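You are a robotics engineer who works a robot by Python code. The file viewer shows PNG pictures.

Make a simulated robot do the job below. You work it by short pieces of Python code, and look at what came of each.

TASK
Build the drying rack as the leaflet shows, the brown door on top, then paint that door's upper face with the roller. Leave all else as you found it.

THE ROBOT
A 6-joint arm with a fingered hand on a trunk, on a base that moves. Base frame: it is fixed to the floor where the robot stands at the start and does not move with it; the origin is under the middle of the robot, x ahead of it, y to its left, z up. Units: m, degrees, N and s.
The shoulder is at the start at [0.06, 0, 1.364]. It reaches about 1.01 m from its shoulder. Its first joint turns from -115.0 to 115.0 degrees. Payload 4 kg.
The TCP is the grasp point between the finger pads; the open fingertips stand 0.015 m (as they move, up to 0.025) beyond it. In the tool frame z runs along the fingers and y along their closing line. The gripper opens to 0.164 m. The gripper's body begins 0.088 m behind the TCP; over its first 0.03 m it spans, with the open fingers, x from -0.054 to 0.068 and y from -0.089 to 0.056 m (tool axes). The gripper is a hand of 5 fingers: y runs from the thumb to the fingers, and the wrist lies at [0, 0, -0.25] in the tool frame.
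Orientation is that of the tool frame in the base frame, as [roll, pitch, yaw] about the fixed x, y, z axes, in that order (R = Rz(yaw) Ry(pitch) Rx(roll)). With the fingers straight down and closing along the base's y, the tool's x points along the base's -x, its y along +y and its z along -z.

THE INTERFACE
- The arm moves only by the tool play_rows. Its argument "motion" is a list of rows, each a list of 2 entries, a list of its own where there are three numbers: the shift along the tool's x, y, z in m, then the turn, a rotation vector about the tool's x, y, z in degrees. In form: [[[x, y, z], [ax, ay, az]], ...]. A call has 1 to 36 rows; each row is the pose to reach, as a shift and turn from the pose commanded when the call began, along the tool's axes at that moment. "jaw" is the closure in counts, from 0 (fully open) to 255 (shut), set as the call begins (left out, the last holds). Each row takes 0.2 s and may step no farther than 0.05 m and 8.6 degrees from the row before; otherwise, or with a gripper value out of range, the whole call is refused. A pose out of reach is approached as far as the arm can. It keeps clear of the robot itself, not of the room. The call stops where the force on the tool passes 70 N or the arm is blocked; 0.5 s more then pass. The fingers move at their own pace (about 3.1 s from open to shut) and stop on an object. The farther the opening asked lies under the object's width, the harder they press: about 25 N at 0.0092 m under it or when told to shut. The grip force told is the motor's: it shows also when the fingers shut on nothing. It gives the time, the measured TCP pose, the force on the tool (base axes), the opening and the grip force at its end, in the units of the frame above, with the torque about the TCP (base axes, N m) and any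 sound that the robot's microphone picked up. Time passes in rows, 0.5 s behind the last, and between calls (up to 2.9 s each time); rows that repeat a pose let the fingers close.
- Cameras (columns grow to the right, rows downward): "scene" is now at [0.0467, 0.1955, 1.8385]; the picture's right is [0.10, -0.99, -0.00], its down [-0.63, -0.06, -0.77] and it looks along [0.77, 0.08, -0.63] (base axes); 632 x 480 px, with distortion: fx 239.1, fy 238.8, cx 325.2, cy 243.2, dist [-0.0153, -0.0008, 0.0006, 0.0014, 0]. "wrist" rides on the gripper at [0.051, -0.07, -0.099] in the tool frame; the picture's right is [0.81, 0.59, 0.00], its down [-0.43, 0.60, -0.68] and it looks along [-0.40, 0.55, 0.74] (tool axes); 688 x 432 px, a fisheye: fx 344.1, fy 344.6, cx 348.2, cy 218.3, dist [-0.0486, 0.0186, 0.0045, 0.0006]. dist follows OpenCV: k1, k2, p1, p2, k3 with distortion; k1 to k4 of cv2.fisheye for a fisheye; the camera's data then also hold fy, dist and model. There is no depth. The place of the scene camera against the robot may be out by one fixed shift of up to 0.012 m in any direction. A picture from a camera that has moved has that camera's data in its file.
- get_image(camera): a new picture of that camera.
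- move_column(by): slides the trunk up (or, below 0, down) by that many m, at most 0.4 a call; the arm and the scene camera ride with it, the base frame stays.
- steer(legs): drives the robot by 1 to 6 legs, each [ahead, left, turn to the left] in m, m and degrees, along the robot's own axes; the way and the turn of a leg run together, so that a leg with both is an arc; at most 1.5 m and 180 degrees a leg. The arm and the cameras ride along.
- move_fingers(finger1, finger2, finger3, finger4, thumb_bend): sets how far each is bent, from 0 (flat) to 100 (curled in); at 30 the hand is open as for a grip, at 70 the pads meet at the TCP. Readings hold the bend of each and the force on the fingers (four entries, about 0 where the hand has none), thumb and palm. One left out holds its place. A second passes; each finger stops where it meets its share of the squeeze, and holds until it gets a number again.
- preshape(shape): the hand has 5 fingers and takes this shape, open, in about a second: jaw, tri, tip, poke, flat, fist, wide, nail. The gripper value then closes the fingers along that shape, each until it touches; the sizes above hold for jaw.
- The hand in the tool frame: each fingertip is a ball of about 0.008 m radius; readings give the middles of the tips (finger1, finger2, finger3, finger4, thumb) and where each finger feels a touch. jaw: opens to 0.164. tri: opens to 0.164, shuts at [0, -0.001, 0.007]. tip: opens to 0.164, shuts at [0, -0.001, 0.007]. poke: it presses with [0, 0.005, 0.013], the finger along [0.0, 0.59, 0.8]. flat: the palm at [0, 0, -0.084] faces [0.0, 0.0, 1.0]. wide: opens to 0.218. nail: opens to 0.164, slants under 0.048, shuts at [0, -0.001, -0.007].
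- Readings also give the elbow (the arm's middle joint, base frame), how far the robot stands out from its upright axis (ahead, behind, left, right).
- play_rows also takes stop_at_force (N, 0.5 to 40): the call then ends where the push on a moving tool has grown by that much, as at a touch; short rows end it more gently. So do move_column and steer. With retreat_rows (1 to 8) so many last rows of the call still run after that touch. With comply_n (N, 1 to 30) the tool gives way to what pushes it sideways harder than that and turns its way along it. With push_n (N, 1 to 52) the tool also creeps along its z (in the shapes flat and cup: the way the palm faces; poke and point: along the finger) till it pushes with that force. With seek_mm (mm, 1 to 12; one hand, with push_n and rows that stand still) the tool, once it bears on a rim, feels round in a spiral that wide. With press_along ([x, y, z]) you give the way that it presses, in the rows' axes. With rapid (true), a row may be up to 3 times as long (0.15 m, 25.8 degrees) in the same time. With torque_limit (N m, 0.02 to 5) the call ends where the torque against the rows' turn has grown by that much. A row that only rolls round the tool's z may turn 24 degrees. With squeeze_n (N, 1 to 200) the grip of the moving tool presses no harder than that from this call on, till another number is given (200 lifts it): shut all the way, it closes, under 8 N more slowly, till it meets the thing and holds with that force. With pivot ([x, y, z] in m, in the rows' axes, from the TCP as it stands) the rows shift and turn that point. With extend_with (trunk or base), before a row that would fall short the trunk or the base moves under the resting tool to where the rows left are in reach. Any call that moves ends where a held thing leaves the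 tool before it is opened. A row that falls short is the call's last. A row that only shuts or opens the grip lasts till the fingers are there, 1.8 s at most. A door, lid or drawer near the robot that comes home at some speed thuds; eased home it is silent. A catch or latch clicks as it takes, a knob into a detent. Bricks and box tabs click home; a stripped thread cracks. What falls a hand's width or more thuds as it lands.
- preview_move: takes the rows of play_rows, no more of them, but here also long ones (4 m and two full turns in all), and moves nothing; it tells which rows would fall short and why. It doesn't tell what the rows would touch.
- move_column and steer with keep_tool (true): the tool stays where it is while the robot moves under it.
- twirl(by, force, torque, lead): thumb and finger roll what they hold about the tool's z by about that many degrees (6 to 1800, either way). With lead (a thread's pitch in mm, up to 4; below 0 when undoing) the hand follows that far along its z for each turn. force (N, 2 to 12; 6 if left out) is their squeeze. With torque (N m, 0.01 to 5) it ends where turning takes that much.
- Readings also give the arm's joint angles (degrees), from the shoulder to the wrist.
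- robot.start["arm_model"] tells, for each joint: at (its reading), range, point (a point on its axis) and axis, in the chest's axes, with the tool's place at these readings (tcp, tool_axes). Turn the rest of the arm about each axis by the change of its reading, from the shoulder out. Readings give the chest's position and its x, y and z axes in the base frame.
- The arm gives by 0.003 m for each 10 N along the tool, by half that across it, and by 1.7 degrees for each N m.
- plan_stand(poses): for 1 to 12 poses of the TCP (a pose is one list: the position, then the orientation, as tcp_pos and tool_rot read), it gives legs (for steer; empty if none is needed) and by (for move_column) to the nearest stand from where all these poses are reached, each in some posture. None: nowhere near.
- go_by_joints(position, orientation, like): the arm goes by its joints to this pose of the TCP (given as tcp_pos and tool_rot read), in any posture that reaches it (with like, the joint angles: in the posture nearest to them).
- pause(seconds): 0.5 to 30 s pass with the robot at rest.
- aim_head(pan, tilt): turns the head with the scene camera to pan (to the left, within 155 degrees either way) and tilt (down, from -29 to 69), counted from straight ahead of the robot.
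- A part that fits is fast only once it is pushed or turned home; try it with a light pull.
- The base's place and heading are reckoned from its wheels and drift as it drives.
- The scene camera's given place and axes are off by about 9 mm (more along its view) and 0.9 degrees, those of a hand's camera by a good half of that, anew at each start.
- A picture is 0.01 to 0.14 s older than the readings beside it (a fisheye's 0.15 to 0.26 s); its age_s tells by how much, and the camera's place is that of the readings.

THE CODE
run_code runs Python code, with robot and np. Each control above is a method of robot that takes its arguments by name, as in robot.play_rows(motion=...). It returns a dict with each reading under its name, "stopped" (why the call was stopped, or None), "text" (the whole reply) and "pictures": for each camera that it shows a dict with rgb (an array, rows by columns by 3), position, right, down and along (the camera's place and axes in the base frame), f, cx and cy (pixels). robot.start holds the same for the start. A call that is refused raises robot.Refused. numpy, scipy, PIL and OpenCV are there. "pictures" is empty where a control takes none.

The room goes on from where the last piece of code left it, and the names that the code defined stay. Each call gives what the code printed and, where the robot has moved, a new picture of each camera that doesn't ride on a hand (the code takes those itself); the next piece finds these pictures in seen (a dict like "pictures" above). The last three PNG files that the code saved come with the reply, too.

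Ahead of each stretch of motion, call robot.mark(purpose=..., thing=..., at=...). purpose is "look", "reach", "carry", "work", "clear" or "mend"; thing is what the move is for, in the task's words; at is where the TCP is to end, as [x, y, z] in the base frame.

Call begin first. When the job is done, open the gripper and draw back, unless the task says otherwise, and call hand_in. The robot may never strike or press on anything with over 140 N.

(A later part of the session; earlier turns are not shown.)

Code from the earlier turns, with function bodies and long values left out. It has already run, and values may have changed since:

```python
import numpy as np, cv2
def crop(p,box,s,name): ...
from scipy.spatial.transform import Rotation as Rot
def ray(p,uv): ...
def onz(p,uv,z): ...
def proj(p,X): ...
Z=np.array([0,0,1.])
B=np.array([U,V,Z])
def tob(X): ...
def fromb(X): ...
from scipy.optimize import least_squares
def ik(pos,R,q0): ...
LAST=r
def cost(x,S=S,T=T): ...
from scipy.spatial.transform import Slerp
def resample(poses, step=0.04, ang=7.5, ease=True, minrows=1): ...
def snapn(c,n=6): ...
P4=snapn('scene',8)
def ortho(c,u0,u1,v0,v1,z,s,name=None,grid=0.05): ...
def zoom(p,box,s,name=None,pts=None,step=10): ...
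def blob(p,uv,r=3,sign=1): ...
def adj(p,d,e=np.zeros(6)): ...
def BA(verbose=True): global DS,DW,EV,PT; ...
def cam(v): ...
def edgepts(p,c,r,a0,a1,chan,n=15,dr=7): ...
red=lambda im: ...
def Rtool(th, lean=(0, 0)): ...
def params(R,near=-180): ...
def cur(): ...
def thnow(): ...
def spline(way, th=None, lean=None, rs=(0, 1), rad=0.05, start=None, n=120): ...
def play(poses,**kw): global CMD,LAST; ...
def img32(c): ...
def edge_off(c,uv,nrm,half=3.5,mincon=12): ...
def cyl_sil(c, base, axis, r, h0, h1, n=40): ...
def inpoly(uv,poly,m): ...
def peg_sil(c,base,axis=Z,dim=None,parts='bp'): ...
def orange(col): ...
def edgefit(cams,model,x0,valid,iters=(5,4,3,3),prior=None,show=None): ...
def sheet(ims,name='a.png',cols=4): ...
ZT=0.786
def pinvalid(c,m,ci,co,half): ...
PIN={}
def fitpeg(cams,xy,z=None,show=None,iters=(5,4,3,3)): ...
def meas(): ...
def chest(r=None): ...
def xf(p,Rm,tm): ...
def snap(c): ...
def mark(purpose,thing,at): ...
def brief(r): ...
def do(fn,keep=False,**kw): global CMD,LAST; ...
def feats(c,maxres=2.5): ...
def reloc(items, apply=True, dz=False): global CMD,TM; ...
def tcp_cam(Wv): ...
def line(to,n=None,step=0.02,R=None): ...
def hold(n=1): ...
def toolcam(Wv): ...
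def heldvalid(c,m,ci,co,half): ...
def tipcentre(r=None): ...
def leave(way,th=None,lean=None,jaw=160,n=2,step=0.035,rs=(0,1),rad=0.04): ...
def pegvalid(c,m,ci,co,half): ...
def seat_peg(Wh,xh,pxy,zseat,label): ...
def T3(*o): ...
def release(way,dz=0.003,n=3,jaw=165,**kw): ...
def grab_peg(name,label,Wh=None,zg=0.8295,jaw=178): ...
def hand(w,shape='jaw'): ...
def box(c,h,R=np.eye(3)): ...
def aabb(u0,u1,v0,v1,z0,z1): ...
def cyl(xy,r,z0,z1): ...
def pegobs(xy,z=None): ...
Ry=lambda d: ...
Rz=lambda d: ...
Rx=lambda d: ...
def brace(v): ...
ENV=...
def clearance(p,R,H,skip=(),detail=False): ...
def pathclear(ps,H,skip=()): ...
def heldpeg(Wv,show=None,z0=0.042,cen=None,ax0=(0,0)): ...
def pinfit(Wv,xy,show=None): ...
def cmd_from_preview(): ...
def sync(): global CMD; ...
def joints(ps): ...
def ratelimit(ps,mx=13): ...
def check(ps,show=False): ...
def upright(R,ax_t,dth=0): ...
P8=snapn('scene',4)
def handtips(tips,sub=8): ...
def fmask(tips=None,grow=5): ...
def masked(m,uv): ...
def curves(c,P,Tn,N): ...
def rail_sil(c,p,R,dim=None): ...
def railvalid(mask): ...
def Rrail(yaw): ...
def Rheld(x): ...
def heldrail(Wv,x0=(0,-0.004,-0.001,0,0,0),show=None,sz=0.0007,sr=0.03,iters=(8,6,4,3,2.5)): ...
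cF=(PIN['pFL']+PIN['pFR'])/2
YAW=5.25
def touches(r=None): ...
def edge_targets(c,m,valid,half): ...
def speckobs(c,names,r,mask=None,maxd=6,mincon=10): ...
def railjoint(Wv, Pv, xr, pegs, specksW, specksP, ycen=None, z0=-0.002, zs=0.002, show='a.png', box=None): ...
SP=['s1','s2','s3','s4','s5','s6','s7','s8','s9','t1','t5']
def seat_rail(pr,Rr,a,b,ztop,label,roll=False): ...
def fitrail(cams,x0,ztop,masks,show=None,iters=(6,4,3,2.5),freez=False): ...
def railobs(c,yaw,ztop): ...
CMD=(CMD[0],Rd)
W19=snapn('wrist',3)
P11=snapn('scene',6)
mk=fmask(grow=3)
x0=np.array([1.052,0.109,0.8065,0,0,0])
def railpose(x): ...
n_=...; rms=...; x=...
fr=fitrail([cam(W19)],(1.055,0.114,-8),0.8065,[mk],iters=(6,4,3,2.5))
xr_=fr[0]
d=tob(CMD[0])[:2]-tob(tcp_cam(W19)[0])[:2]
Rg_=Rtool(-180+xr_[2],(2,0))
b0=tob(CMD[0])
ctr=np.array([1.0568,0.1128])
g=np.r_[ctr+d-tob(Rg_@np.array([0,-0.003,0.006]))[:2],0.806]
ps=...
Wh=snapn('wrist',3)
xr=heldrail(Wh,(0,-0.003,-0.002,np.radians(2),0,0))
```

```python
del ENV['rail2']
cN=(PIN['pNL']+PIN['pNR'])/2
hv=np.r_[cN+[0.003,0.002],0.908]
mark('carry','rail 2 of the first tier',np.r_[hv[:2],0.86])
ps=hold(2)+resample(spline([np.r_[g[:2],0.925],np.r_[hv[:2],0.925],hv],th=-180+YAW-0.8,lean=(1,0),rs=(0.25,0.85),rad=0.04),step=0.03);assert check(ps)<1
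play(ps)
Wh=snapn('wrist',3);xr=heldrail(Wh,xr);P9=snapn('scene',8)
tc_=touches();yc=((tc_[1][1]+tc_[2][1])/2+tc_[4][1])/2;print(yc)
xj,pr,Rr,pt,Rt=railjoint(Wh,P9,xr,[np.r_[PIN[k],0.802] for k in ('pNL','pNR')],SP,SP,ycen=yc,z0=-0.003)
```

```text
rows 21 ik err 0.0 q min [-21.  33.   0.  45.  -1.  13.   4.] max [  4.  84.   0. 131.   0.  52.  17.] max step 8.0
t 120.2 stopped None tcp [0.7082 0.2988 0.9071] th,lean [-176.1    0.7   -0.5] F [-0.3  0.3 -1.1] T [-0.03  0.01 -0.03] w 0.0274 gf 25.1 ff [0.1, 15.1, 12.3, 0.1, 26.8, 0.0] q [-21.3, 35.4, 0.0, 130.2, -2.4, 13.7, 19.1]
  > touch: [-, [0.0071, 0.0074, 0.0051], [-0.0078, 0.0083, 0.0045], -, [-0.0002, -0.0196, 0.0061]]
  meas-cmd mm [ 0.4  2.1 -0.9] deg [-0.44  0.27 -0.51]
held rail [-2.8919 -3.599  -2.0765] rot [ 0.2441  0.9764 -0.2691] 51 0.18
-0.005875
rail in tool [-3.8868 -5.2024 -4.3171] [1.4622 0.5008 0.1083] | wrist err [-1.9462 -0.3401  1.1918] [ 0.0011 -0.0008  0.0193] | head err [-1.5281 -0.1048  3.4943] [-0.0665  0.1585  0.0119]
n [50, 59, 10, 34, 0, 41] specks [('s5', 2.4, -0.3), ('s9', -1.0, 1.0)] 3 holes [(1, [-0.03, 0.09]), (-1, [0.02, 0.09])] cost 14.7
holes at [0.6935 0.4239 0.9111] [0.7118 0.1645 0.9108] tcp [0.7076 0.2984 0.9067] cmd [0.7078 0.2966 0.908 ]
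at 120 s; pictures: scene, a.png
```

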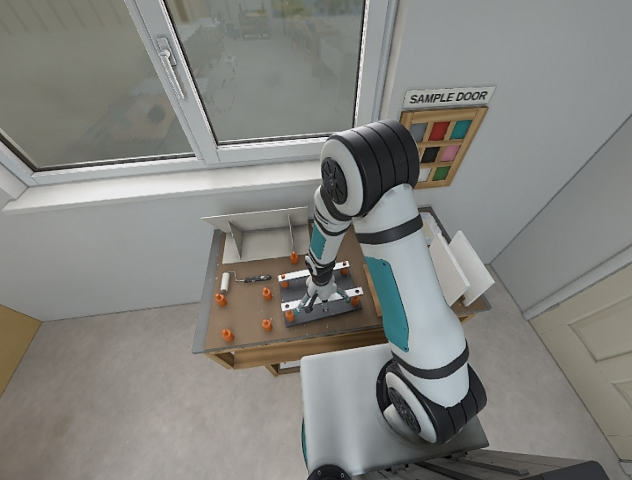

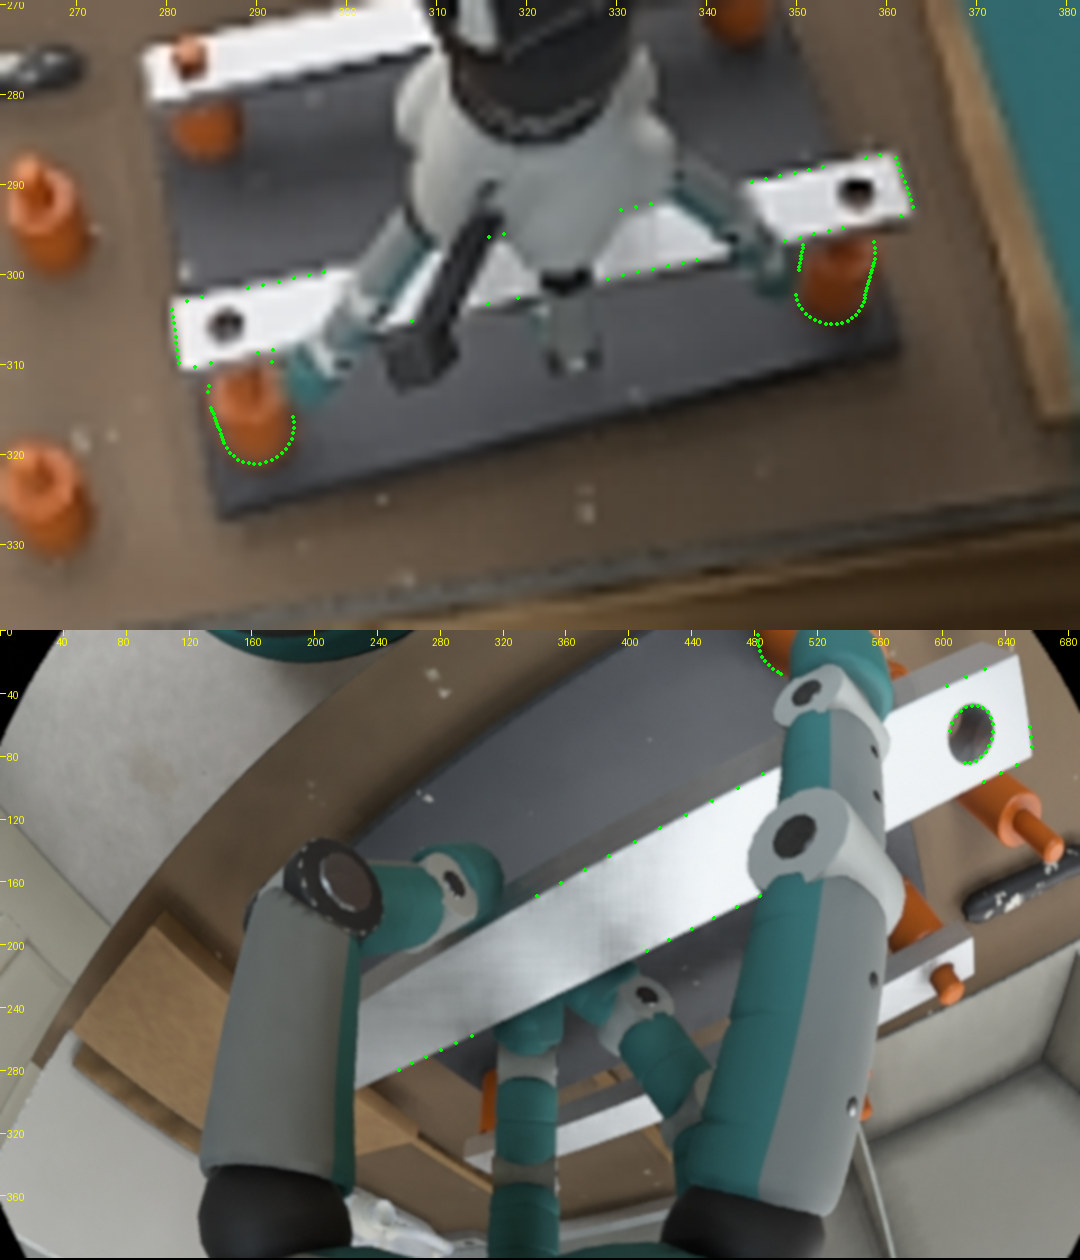

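```python
W20=Wh
pn,Rn=seat_rail(pr,Rr,PIN['pNL'],PIN['pNR'],0.861,'rail 2 of the first tier')
Wh=snapn('wrist',2);Pq=snapn('scene',4);sheet([zoom(Wh,(0,0,688,432),1.3,None,None,40),zoom(Pq,(260,255,380,335),7.4)],cols=1)
```

```text
turn [-0.0815 -0.0074  1.1692] shift [ 2.0941  0.5453 -0.0029] seat tcp [0.7099 0.2972 0.858 ]
rows 11 ik err 0.0 q min [-21.  35.   0. 126.  -2.   8.  16.] max [-21.  45.   0. 130.  -1.  13.  17.] max step 2.0
t 123.2 stopped stopped in row 11: the force on the tool changed by as much as was asked; the commanded pose now lies on the row's line, as far along as the tool got tcp [0.7097 0.2982 0.8601] th,lean [-174.7    1.2   -0.5] F [-1.7 -0.7  1.9] T [-0.01  0.03 -0.05] w 0.0273 gf 25.2 ff [0.0, 15.5, 12.1, 0.1, 29.1, 0.1] q [-21.4, 43.6, 0.0, 126.9, -5.4, 8.7, 21.0]
  > touch: [-, [0.0082, 0.0085, 0.0058], [-0.0101, 0.0078, 0.0059], -, [0.0009, -0.0201, 0.0057]]
  > stopped in row 11: the force on the tool changed by as much as was asked; the commanded pose now lies on the row's line, as far along as the tool got
at 123 s; pictures: scene, a.png
```

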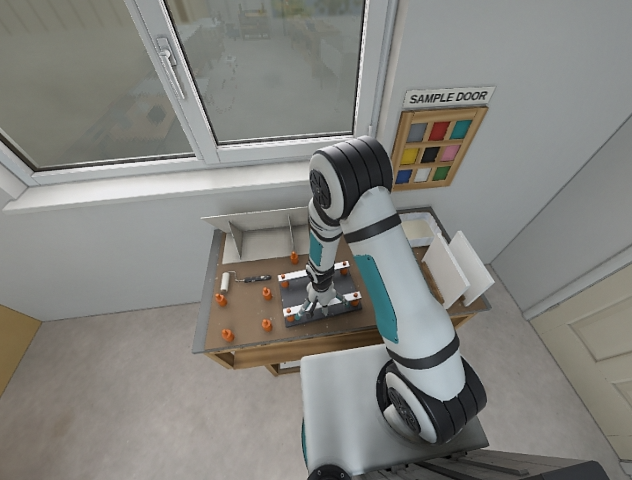

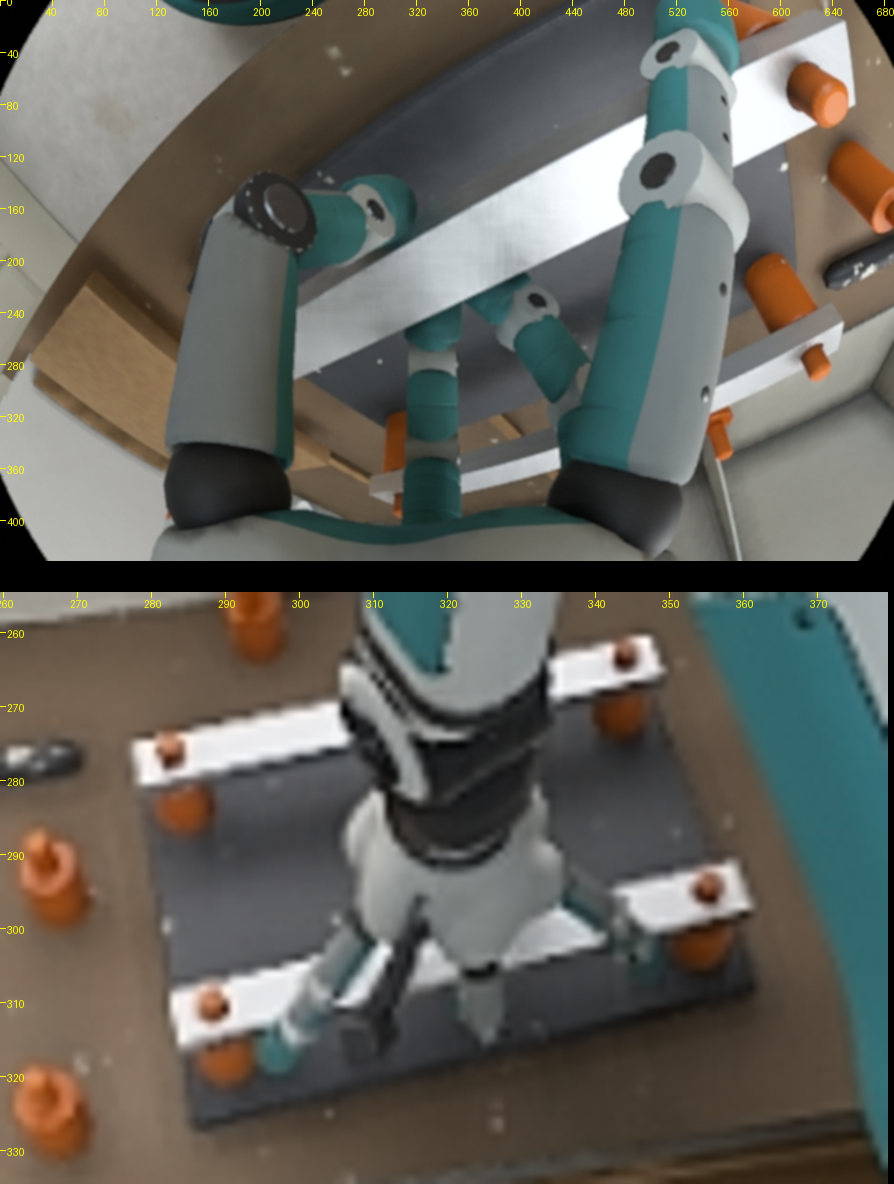

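```python
sync();CMD=(CMD[0],Rn);ENV['railN1']=railobs(cN,YAW,0.861)
sheet([zoom(P4,(440,225,510,305),9),zoom(P8,(425,222,505,312),8)],cols=2)
for nm,a_,b_ in (('d1 far',(453.0,232.6),(438.0,233.2)),('d1 near',(481.7,278.6),(468.7,285.8)),('d2 far',(471.3,230.8),(458.5,230.8)),('d2 near',(503,275.2),(493,281.8))):
    print(nm,T3(('P4',a_),(P8,b_)),tob(onz(cam('P4'),[a_],0.986)))
print(tob(onz(cam('P4'),[(459,300.7),(477,298.3),(436,258)],ZT)))
def Rside(beta,az=95.25):
    # fingers point along az, beta below level, thumb up
    h=np.array([np.cos(np.radians(az)),np.sin(np.radians(az)),0]);b=np.radians(beta)
    z=h*np.cos(b)-Z*np.sin(b);y=-h*np.sin(b)-Z*np.cos(b);return B.T@np.array([np.cross(y,z),y,z]).T
c,C=chest()
for sh in (0,-0.08,-0.15):
  for beta,zz in ((28,0.87),(20,0.87),(28,0.98),(28,1.05)):
    q,e=ik(C.T@(fromb([0.785,0.237,zz])-c-fromb([0,sh,0])),C.T@Rside(beta),[20,50,0,100,70,60,10]);print(sh,beta,zz,q.round(0),round(e,1))
```

```text
sync [1.2 0.9 0.1]
d1 far (array([ 0.8564, -0.1783,  1.0108]), [(-0.0, 0.1), (0.0, -0.1)]) [[ 0.8749 -0.1987  0.986 ]]
d1 near (array([ 0.6331, -0.1883,  0.9977]), [(-0.0, -0.0), (0.0, 0.0)]) [[ 0.6381 -0.198   0.986 ]]
d2 far (array([ 0.8444, -0.2501,  1.0247]), [(-0.0, -0.1), (0.0, 0.1)]) [[ 0.8722 -0.2856  0.986 ]]
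d2 near (array([ 0.6287, -0.2669,  1.0101]), [(-0.1, -0.1), (0.1, 0.1)]) [[ 0.639  -0.2894  0.986 ]]
[[ 0.6369 -0.1966  0.786 ]
 [ 0.6349 -0.2838  0.786 ]
 [ 0.8743 -0.1942  0.786 ]]
0 28 0.87 [18. 68.  0. 98. 61. 68. 14.] 0.0
0 20 0.87 [19. 73.  0. 93. 61. 76. 13.] 0.0
0 28 0.98 [ 18.  52.   0. 108.  59.  71.  19.] 0.0
0 28 1.05 [ 18.  42.   0. 112.  57.  75.  25.] 0.0
-0.08 28 0.87 [  8.  67.   0. 101.  71.  65.  12.] 0.0
-0.08 20 0.87 [10. 72.  0. 97. 71. 73. 11.] 0.0
-0.08 28 0.98 [  8.  50.   0. 112.  68.  68.  19.] 0.0
-0.08 28 1.05 [  8.  40.   0. 116.  66.  70.  25.] 0.0
-0.15 28 0.87 [ -1.  67.   0. 102.  79.  64.  12.] 0.0
-0.15 20 0.87 [ 1. 72.  0. 98. 80. 72. 10.] 0.0
-0.15 28 0.98 [ -1.  50.   0. 113.  76.  65.  19.] 0.0
-0.15 28 1.05 [ -1.  40.   0. 117.  74.  67.  26.] 0.0
at 123 s; pictures: scene, a.png
```

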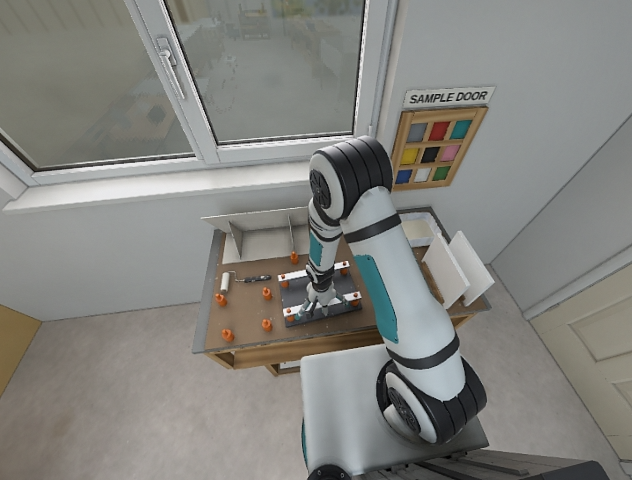

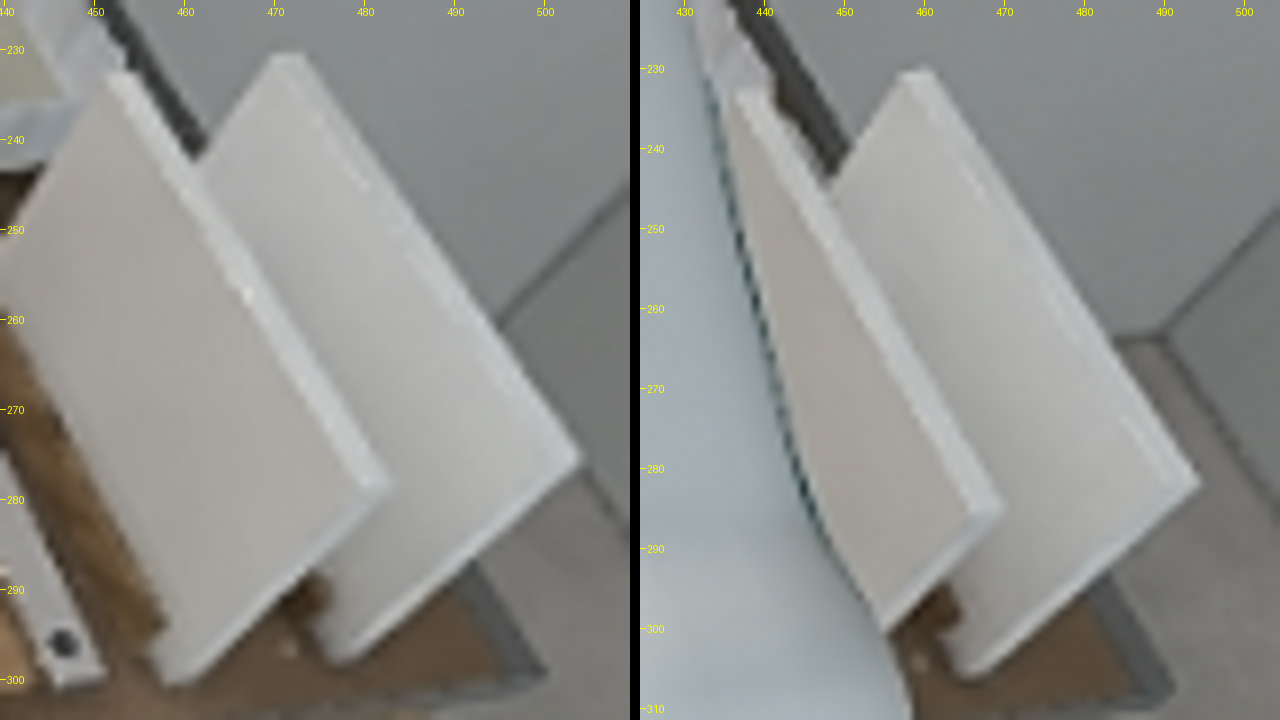

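```python
print(LAST['fingertips'],LAST['bend'])
ENV['white1']=aabb(0.637,0.876,-0.206,-0.188,ZT,0.989);ENV['white2']=aabb(0.636,0.875,-0.296,-0.277,ZT,0.989)
dc=np.array([0.7562,-0.197])
mark('reach','the first white door',np.r_[dc,0.945])
p,R=cur();b0=tob(p)
ps=[(p+[0,0,0.001],R)]*3+resample(spline([np.r_[b0[:2],0.93],(0.74,0.1,1.06),np.r_[dc+[0,0.003],1.06],np.r_[dc+[0,0.003],1.035]],th=-270,lean=(0,0),rs=(0.15,0.85),rad=0.06),step=0.04)
ps=ratelimit(ps);assert check(ps)<1;pathclear(ps[4:],hand(0.05,'tri'))
play(ps,jaw=178)
Wh=snapn('wrist',3);W21=Wh;zoom(Wh,(0,0,688,432),2,'a.png',None,20);P12=snapn('scene',6);crop(P12,(190,190,520,360),4,'b.png')
```

```text
[[0.1, -0.0323, -0.0002], [0.0082, 0.0105, 0.0054], [-0.0104, 0.0111, 0.0061], [-0.0888, -0.0295, 0.0052], [-0.0003, -0.0246, 0.006]] [17.0, 68.0, 67.0, 27.0, 61.0]
rows 23 ik err 0.0 q min [-21.  14.   0. 101.  -2.   9.  12.] max [ 41.  44.   0. 134.   0.  46.  54.] max step 6.0
clearance 18 [('white1', 0.0363, 1), ('white2', 0.0552, 1), ('tray', 0.193, 0), ('G', 0.2033, 0)]
t 128.9 stopped None tcp [ 0.7544 -0.1952  1.0372] th,lean [-270.     0.1   -0.1] F [ 0.6  0.  -0.8] T [0.02 0.01 0.  ] w 0.049 gf 0.0 ff [0.0, 0.0, 0.1, 0.1, 0.0, 0.0] q [41.4, 33.2, 0.0, 102.3, 0.0, 44.4, 48.1]
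  meas-cmd mm [-1.8 -1.2  2.2] deg [-0.1  -0.1   0.04]
at 129 s; pictures: scene, a.png, b.png
```

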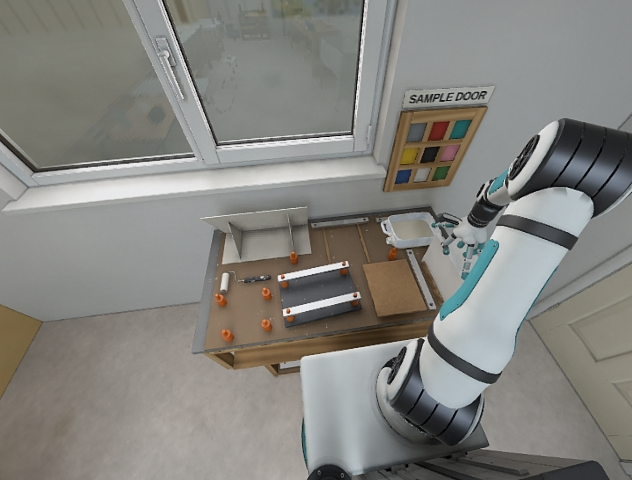

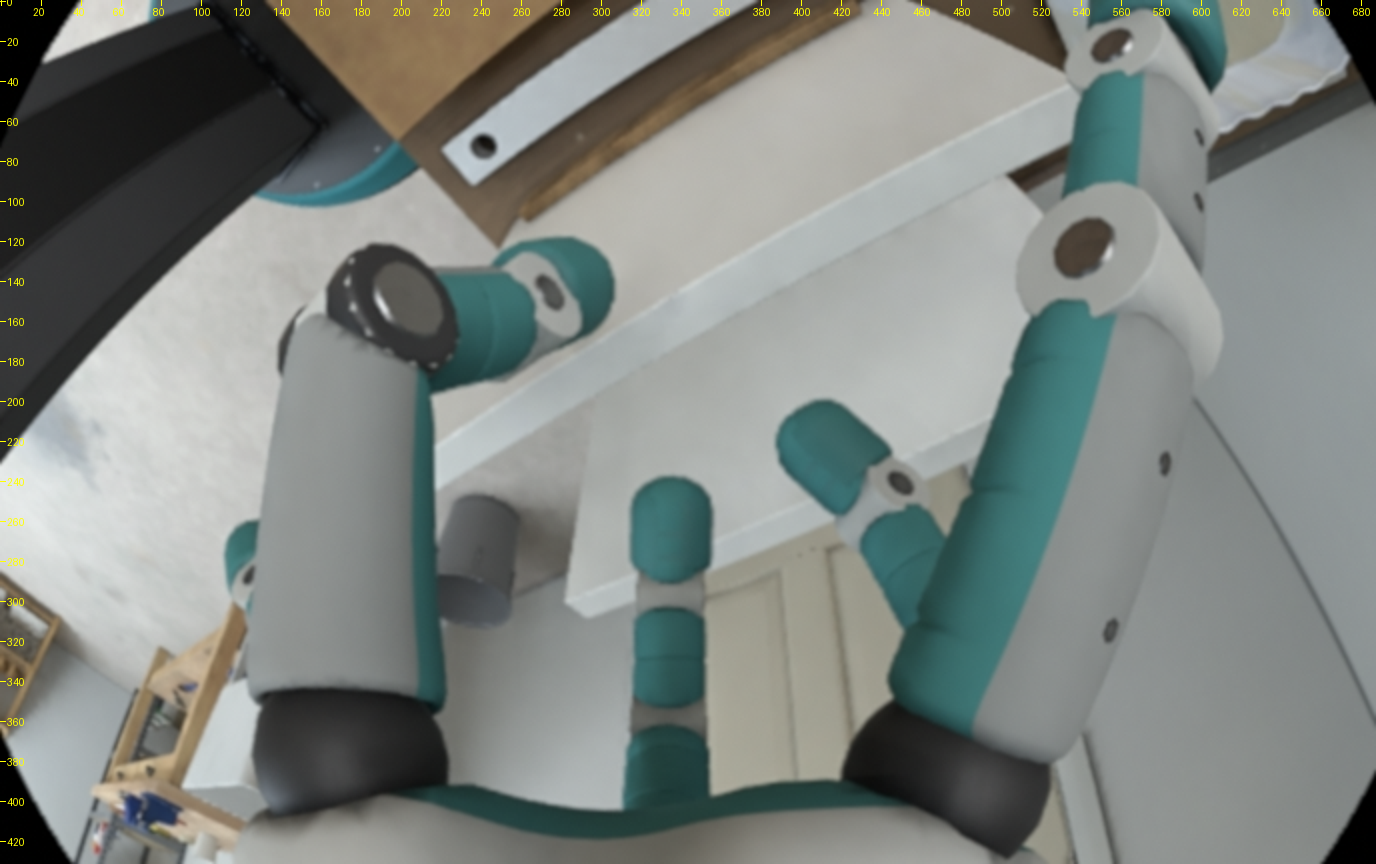

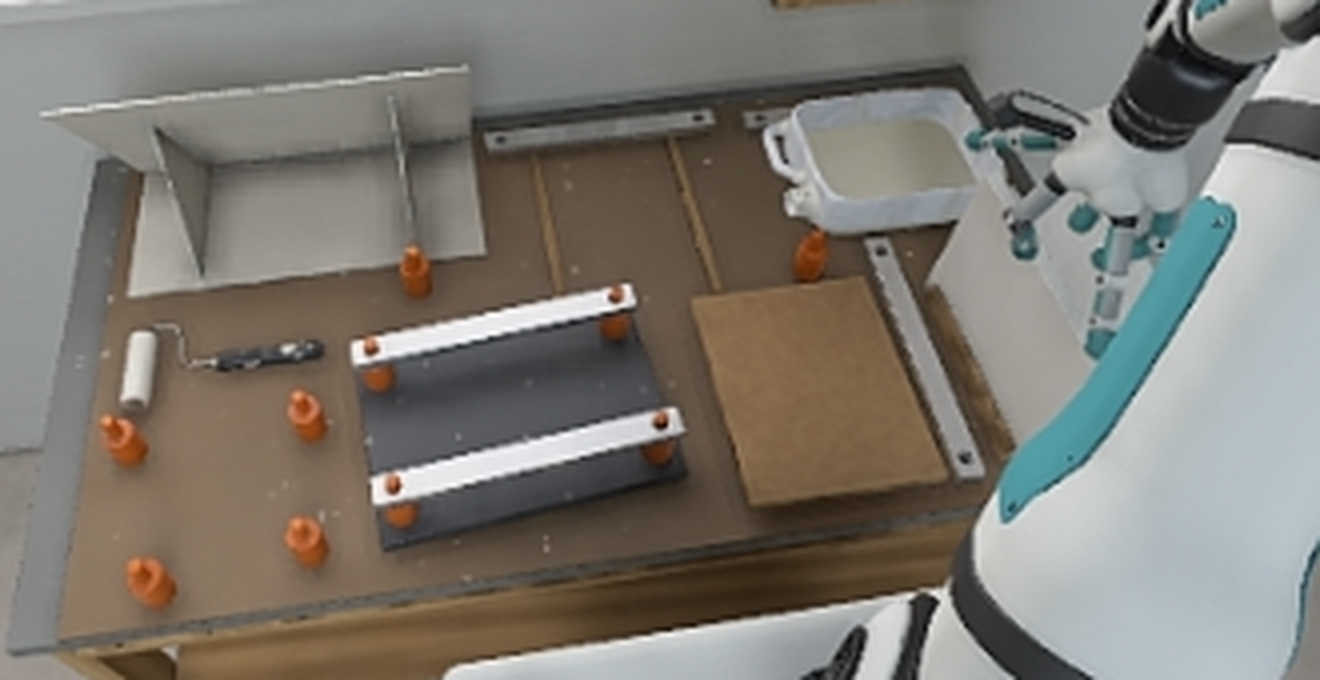

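```python
print('d2 near top',T3((W21,(282.5,299.5)),('P4',(501.5,275.2))),T3((W21,(293.5,308.5)),('P4',(504.3,274.7))))
for z in (0.986,0.99):
    print(z,tob(onz(cam(W21),[(218,220),(218,244.5),(400,110.5),(400,137.5),(533,42.5),(533,72.5),(282.5,299.5),(293.5,308.5)],z)))
print(tob(tcp_cam(W21)[0]))
print('rail4 near',T3((W21,blob(W21,(241,72.5),8,-1)),('P4',(446.8,296.2))),'holder end',tob(onz(cam(W21),[(261,110),(257,103)],0.806)),'brown',tob(onz(cam(W21),[(198,69)],0.818)))
zoom(W21,(200,20,560,330),3.5,'a.png',None,20);
```

```text
d2 near top (array([ 0.6384, -0.279 ,  0.9877]), [(1.2, 2.4), (-0.6, 0.3)]) (array([ 0.6386, -0.2917,  0.9886]), [(0.8, 1.4), (-0.3, 0.2)])
0.986 [[ 0.6628 -0.189   0.986 ]
 [ 0.6443 -0.2041  0.986 ]
 [ 0.7931 -0.1917  0.986 ]
 [ 0.7853 -0.2048  0.986 ]
 [ 0.87   -0.1923  0.986 ]
 [ 0.8639 -0.2072  0.986 ]
 [ 0.638  -0.2777  0.986 ]
 [ 0.6365 -0.2926  0.986 ]]
0.99 [[ 0.6667 -0.1872  0.99  ]
 [ 0.6487 -0.2019  0.99  ]
 [ 0.7936 -0.1898  0.99  ]
 [ 0.786  -0.2026  0.99  ]
 [ 0.8685 -0.1905  0.99  ]
 [ 0.8625 -0.205   0.99  ]
 [ 0.6426 -0.2736  0.99  ]
 [ 0.6411 -0.2881  0.99  ]]
[ 0.7545 -0.1936  1.0357]
rail4 near (array([ 0.6609, -0.1428,  0.8005]), [(0.0, 0.2), (-0.1, -0.0)]) holder end [[ 0.6504 -0.1885  0.806 ]
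 [ 0.6526 -0.1794  0.806 ]] brown [[ 0.6359 -0.1069  0.818 ]]
at 129 s; pictures: a.png
```

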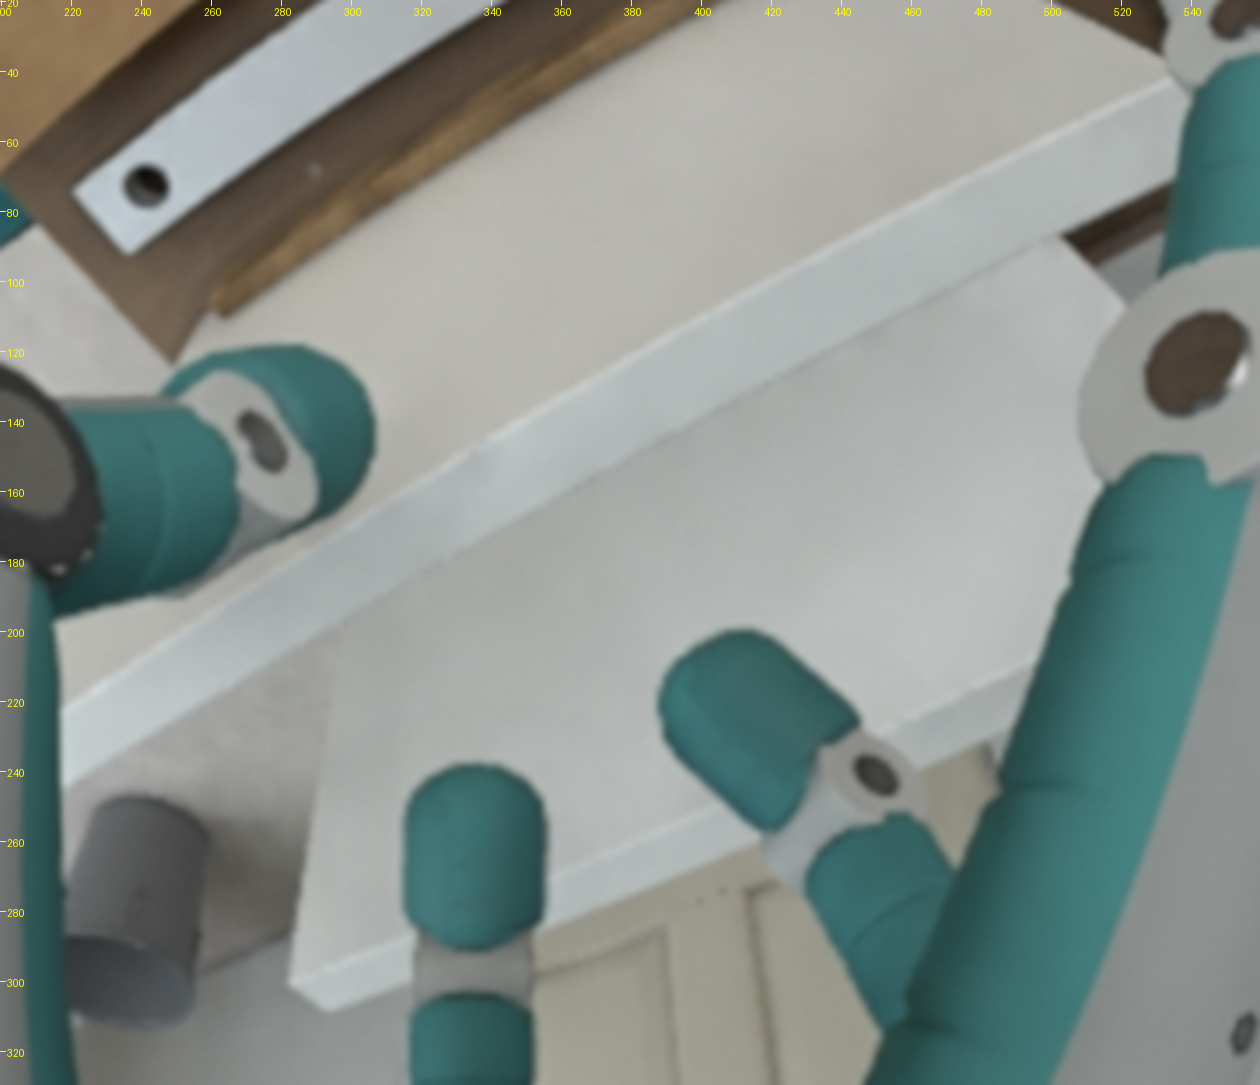

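```python
g=np.array([0.758,-0.2022,0.953]);Rv=Rtool(-270.7)
ps=resample(spline([np.r_[g[:2],1.015],g],th=-270.7,lean=(0,0),rad=0.01),step=0.02);assert check(ps)<1;pathclear(ps,hand(0.045,'tri'))
mark('reach','the first white door',g)
play(ps,jaw=186)
assert np.linalg.norm(LAST['force'])<4
play(hold(3),jaw=255);print(LAST['fingertips'])
assert 0.008<LAST['grip_width']<0.02 and LAST['grip_force']>20
mark('carry','the first white door',(0.785,0.237,0.87))
play(line(g+[0,0,0.06],step=0.015)+[(fromb(g+[0,0,0.06]),Rv)]*2);print(LAST['fingertips'])
Wh=snapn('wrist',2);W22=Wh;zoom(Wh,(0,0,688,432),1.6,'a.png',None,40);
```

```text
rows 6 ik err 0.0 q min [41. 34.  0. 99. -0. 37. 48.] max [ 42.  44.   0. 101.  -0.  45.  48.] max step 2.0
clearance 5 [('white1', 0.0055, 0), ('white2', 0.0107, 1), ('tray', 0.1212, 0), ('brown', 0.1342, 4)]
t 130.5 stopped None tcp [ 0.7559 -0.2001  0.9556] th,lean [-271.    -0.2    0.1] F [ 0.7  0.9 -0.6] T [0.02 0.02 0.  ] w 0.0444 gf 0.2 ff [0.0, 0.1, 0.1, 0.0, 0.1, 0.1] q [41.9, 43.2, 0.0, 99.9, -0.1, 37.0, 48.8]
  meas-cmd mm [-2.1  2.1  2.6] deg [ 0.1   0.2  -0.26]
t 133.8 stopped None tcp [ 0.7566 -0.2036  0.9532] th,lean [-271.    -0.2    0.1] F [ 0.8 -0.  -2.8] T [-0.   -0.02 -0.01] w 0.0145 gf 25.1 ff [0.1, 13.6, 11.9, 0.0, 23.4, 0.1] q [42.0, 43.2, 0.0, 99.9, 0.0, 36.9, 48.6]
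  > mean force: [0.22, 0.06, -0.18]
  > touch: [-, [0.0062, 0.0059, 0.0059], [-0.0057, 0.0059, 0.005], -, [0.0002, -0.0085, 0.006]]
  meas-cmd mm [-1.4 -1.4  0.2] deg [ 0.1   0.2  -0.26]
[[0.0931, -0.0295, 0.0023], [0.0066, 0.0111, 0.0059], [-0.0062, 0.0109, 0.0052], [-0.0887, -0.0285, 0.0046], [-0.0009, -0.0143, 0.0063]]
t 136.1 stopped None tcp [ 0.7557 -0.2018  1.0142] th,lean [-271.    -0.1    0.1] F [ 0.4  0.4 -5.3] T [ 0.02 -0.    0.04] w 0.0144 gf 25.0 ff [0.0, 15.0, 12.2, 0.0, 25.8, 0.1] q [41.9, 36.4, 0.0, 100.8, 0.0, 42.8, 48.7]
  > mean force: [-0.08, 0.09, -5.35]
  > touch: [-, [0.0064, 0.0053, 0.0057], [-0.0067, 0.0057, 0.0047], -, [0.0, -0.0094, 0.0058]]
  meas-cmd mm [-2.3  0.4  1.2] deg [ 0.1   0.1  -0.26]
[[0.0888, -0.0288, 0.0055], [0.0068, 0.0102, 0.006], [-0.0071, 0.0097, 0.0045], [-0.0887, -0.0285, 0.0046], [-0.0009, -0.0143, 0.0063]]
at 136 s; pictures: scene, a.png
```

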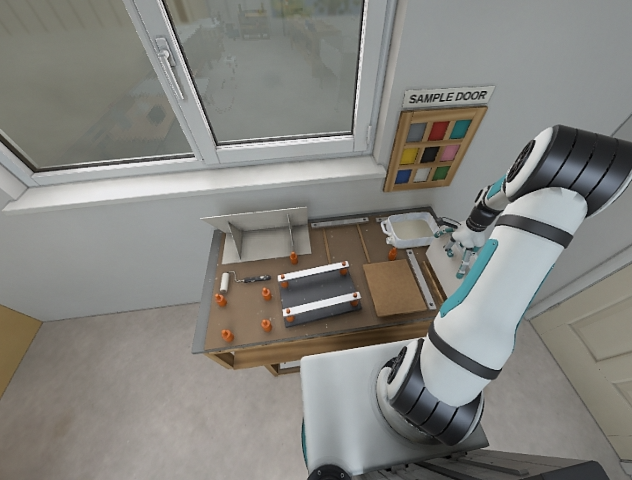

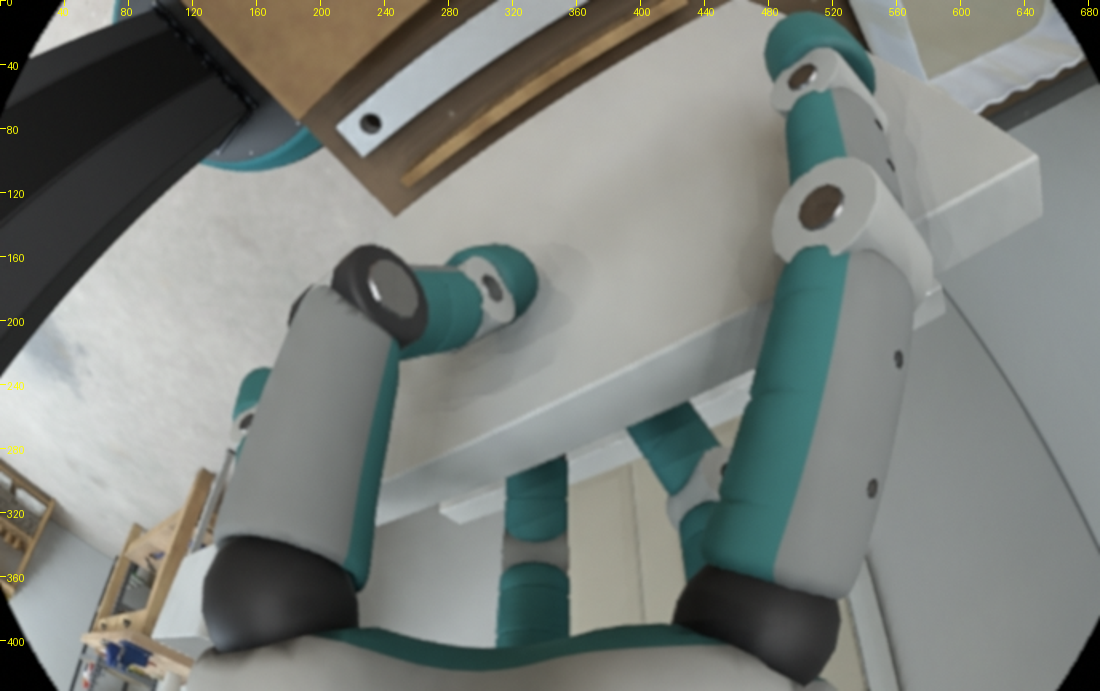

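```python
del ENV['white1']
CEN=(cF+cN)/2;HX=np.array([-np.sin(np.radians(YAW)),np.cos(np.radians(YAW)),0]);UX=np.array([HX[1],-HX[0],0])
def doorpts(n=7):
    return np.array([[x,y,z,0.0,9] for x in np.linspace(-0.12,0.12,n) for y in (-0.009,0.006) for z in np.linspace(-0.034,0.166,n)])
def blend(way,R1,rs=(0,1),rad=0.05,n=100):
    p0,R0=cur();d=spline(way,rad=rad,n=n);sl=Slerp([0,1],Rot.from_matrix([R0,R1]));out=[]
    for t,(p,_) in zip(np.linspace(0,1,n),d):
        k=np.clip((t-rs[0])/(rs[1]-rs[0]),0,1);k=0.5*k+0.5*k*k*(3-2*k);out.append((p,sl(k).as_matrix()))
    return out
def pinch_at(gam,zr,sfar=0.1,L=0.16):
    g_=np.radians(gam);F=np.r_[CEN,zr]+HX*sfar
    return F+L*(-np.cos(g_)*HX+np.sin(g_)*Z)+0.0075*(np.sin(g_)*HX+np.cos(g_)*Z)
PT_=np.array([0,-0.0018,0.0057])
R1=Rside(50);p1=pinch_at(56,0.861+0.035,0.094)-tob(R1@PT_);print(p1)
b0=tob(CMD[0])
ps=resample(blend([b0+[0,0.04,0.055],p1+[0,-0.08,0.045],p1],R1,rs=(0.1,0.9),rad=0.06),step=0.03,ang=4);assert check(ps)<1
pathclear(ps,doorpts());pathclear(ps,hand(0.015,'tri'))
play(ps+[ps[-1]]*2);print(LAST['fingertips'])
Wh=snapn('wrist',3);W23=Wh;P13=snapn('scene',6)
zoom(Wh,(0,0,688,432),1.8,'a.png',None,40);zoom(P13,(250,230,400,340),8,'b.png');
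```

```text
[0.779  0.3073 1.036 ]
rows 20 ik err 0.0 q min [  2.  22.   0. 100.  -0.  43.  38.] max [ 42.  37.   0. 121.  55.  58.  52.] max step 4.0
clearance 19 [('onpFL', 0.0337, 9), ('onpNL', 0.0343, 9), ('railF1', 0.044, 9), ('railN1', 0.044, 9)]
clearance 0 [('white2', 0.066, 1), ('tray', 0.1838, 0), ('G', 0.195, 0), ('brown', 0.204, 4)]
t 141.7 stopped None tcp [0.7774 0.3066 1.0361] th,lean [-264.7   -3.6   39.6] F [-0.4 -0.7 -6. ] T [-0.22 -0.04  0.  ] w 0.0139 gf 25.1 ff [0.2, 15.9, 13.6, 0.1, 26.0, 0.1] q [2.0, 29.4, 0.0, 121.5, 54.9, 50.9, 38.3]
  > mean force: [0.07, 0.24, -5.25]
  > touch: [-, [0.0082, 0.0049, 0.0088], [-0.008, 0.0043, 0.0082], -, [0.0006, -0.0109, 0.0062]]
  meas-cmd mm [-1.5 -0.6  0.1] deg [-0.19 -0.12 -0.01]
[[0.0888, -0.0288, 0.0055], [0.0068, 0.0102, 0.006], [-0.0088, 0.0095, 0.0051], [-0.0887, -0.0285, 0.0046], [0.0005, -0.0143, 0.0062]]
at 142 s; pictures: scene, a.png, b.png
```

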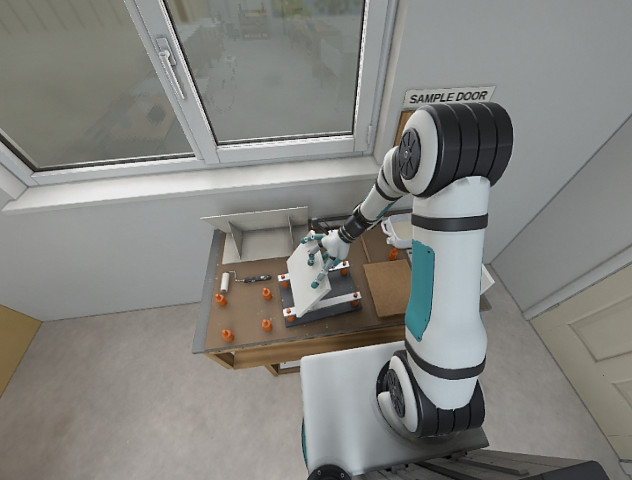

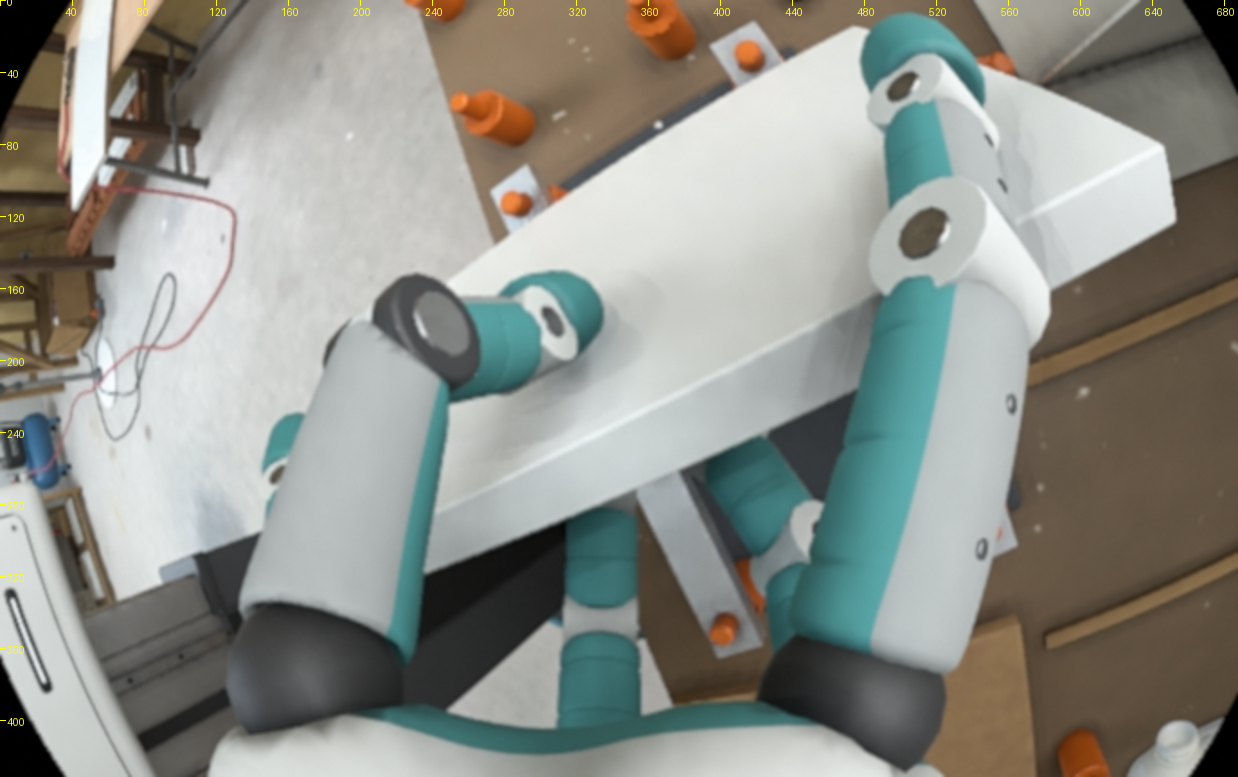

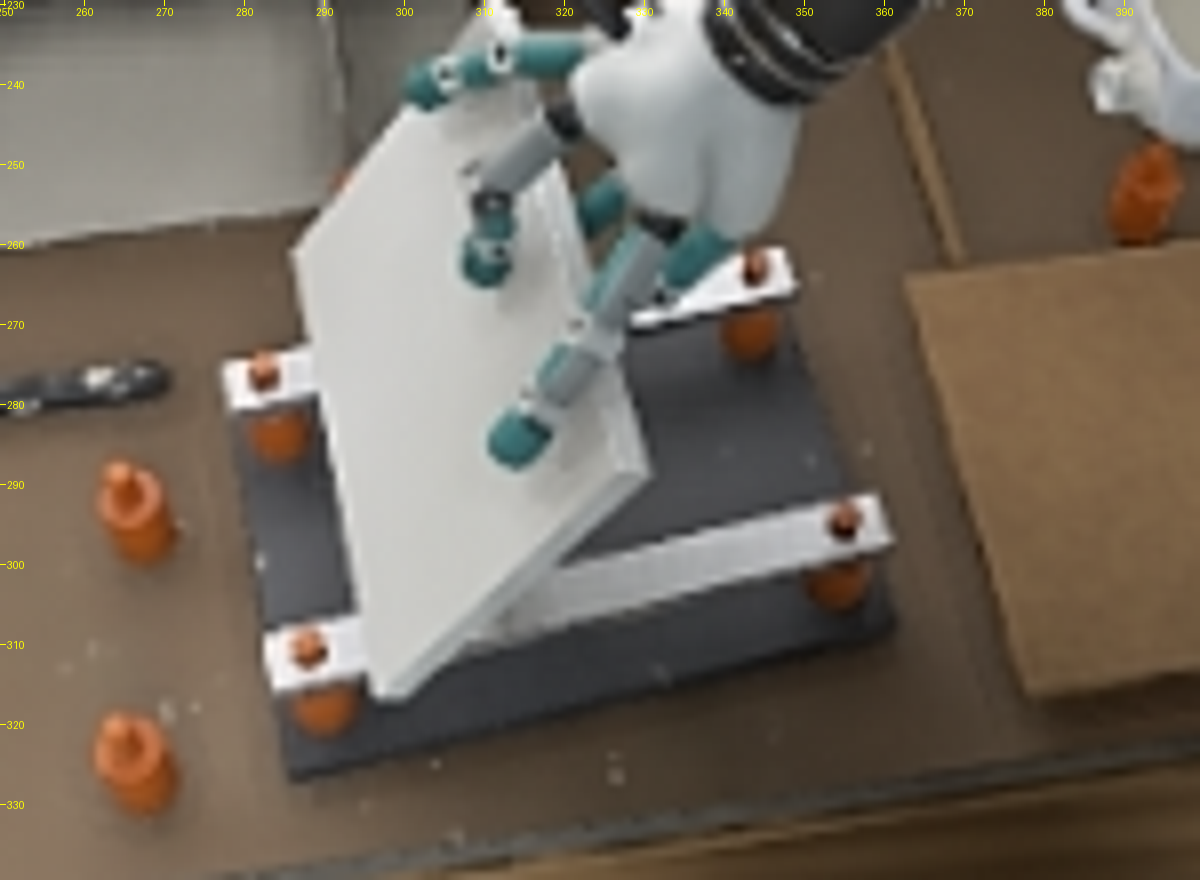

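```python
DD=np.array([0.12,0.0075,0.1])
def doorfit(pts,lines,x0,R0,dims=False):
    # pts: (cam,(sx,sy,sz),uv,sig); lines: (cam,a,b,uv,sig)
    def pose(x): return x[:3],Rot.from_rotvec(x[3:6]).as_matrix()@R0
    def f(x):
        p,R=pose(x);D=DD+(x[6:9] if dims else 0);res=[(proj(c,p+R@(D*np.array(s)))[0]-uv)/sg for c,s,uv,sg in pts]
        for c,a_,b_,uv,sg in lines:
            A=p+R@(D*np.array(a_))-c['position'];Bv=p+R@(D*np.array(b_))-c['position'];nn=np.cross(A,Bv);res.append([ray(c,[uv])[0]@nn/np.linalg.norm(nn)*c['f']/sg])
        res.append(x[6:9]/0.002)
        return np.concatenate(res)
    s=least_squares(f,np.r_[x0,np.zeros(6)],x_scale=1e-3);print('res',s.fun.round(1),'dims',2*(DD+s.x[6:9]));return pose(s.x)
def rackc(X):
    d=tob(X)-np.r_[CEN,0];return np.c_[d@UX,d@HX,d[...,2]].squeeze()
def doorinfo(p,R):
    print('centre (across,along,z)',rackc(p),'X',np.degrees(np.array([tob(R[:,0])@HX,R[2,0]])),'slope',round(np.degrees(-np.arcsin(R[2,2])),1))
    print('far lower corners',rackc(np.array([p+R@(DD*[s,1,1]) for s in (1,-1)])).round(4).tolist(),'near lower',rackc(np.array([p+R@(DD*[s,1,-1]) for s in (1,-1)])).round(4).tolist())
cw,cp=cam(W23),cam(P13)
pts=[(cw,(1,-1,1),(475.5,14.5),1),(cw,(1,-1,-1),(645,81),1.5),(cw,(1,1,-1),(653,123),1.5),(cp,(1,-1,1),(285.8,261),0.5),(cp,(-1,-1,1),(295.6,316.3),0.5),(cp,(-1,-1,-1),(326.6,288.7),0.6),(cp,(-1,1,-1),(330.7,288.3),0.5)]
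lines=[(cw,(1,-1,1),(-1,-1,1),(252,151.5),1),(cw,(1,-1,1),(-1,-1,1),(330,96),1),(cw,(1,-1,-1),(-1,-1,-1),(243,279),1.5),(cw,(1,-1,-1),(-1,-1,-1),(487,162.5),1.5),(cw,(1,1,-1),(-1,1,-1),(238,318),1.5)]
pd,Rdo=doorfit(pts,lines,CMD[0]+R1@[0,0.005,0.066],Rside(58),True);doorinfo(pd,Rdo)
pc,Rc_=tcp_cam(W23);print('tips in door frame',(np.array(LAST['fingertips'])@Rc_.T+pc-pd)@Rdo, tob(pc-CMD[0]))
```

```text
res [-0.5 -0.3  0.8 -0.7 -0.3  0.7 -0.   0.6 -0.1  0.4 -1.5 -0.3 -1.8  1.2 -0.1  0.7  1.8 -0.4 -0.2 -1.1  0.1 -1.4] dims [0.2358 0.0155 0.1942]
centre (across,along,z) [0.0028 0.0452 0.9794] X [-0.1688  0.3876] slope 56.1
far lower corners [[0.1236, 0.0944, 0.8931], [-0.1164, 0.0951, 0.8914]] near lower [[0.1221, -0.0171, 1.0591], [-0.1179, -0.0164, 1.0575]]
tips in door frame [[ 0.0868 -0.0272 -0.0644]
 [ 0.0048  0.0115 -0.0603]
 [-0.0108  0.0109 -0.0613]
 [-0.0907 -0.0269 -0.0663]
 [-0.0015 -0.0129 -0.0627]] [ 0.0003  0.0004 -0.0018]
at 142 s; pictures: none, as the robot has not moved
```

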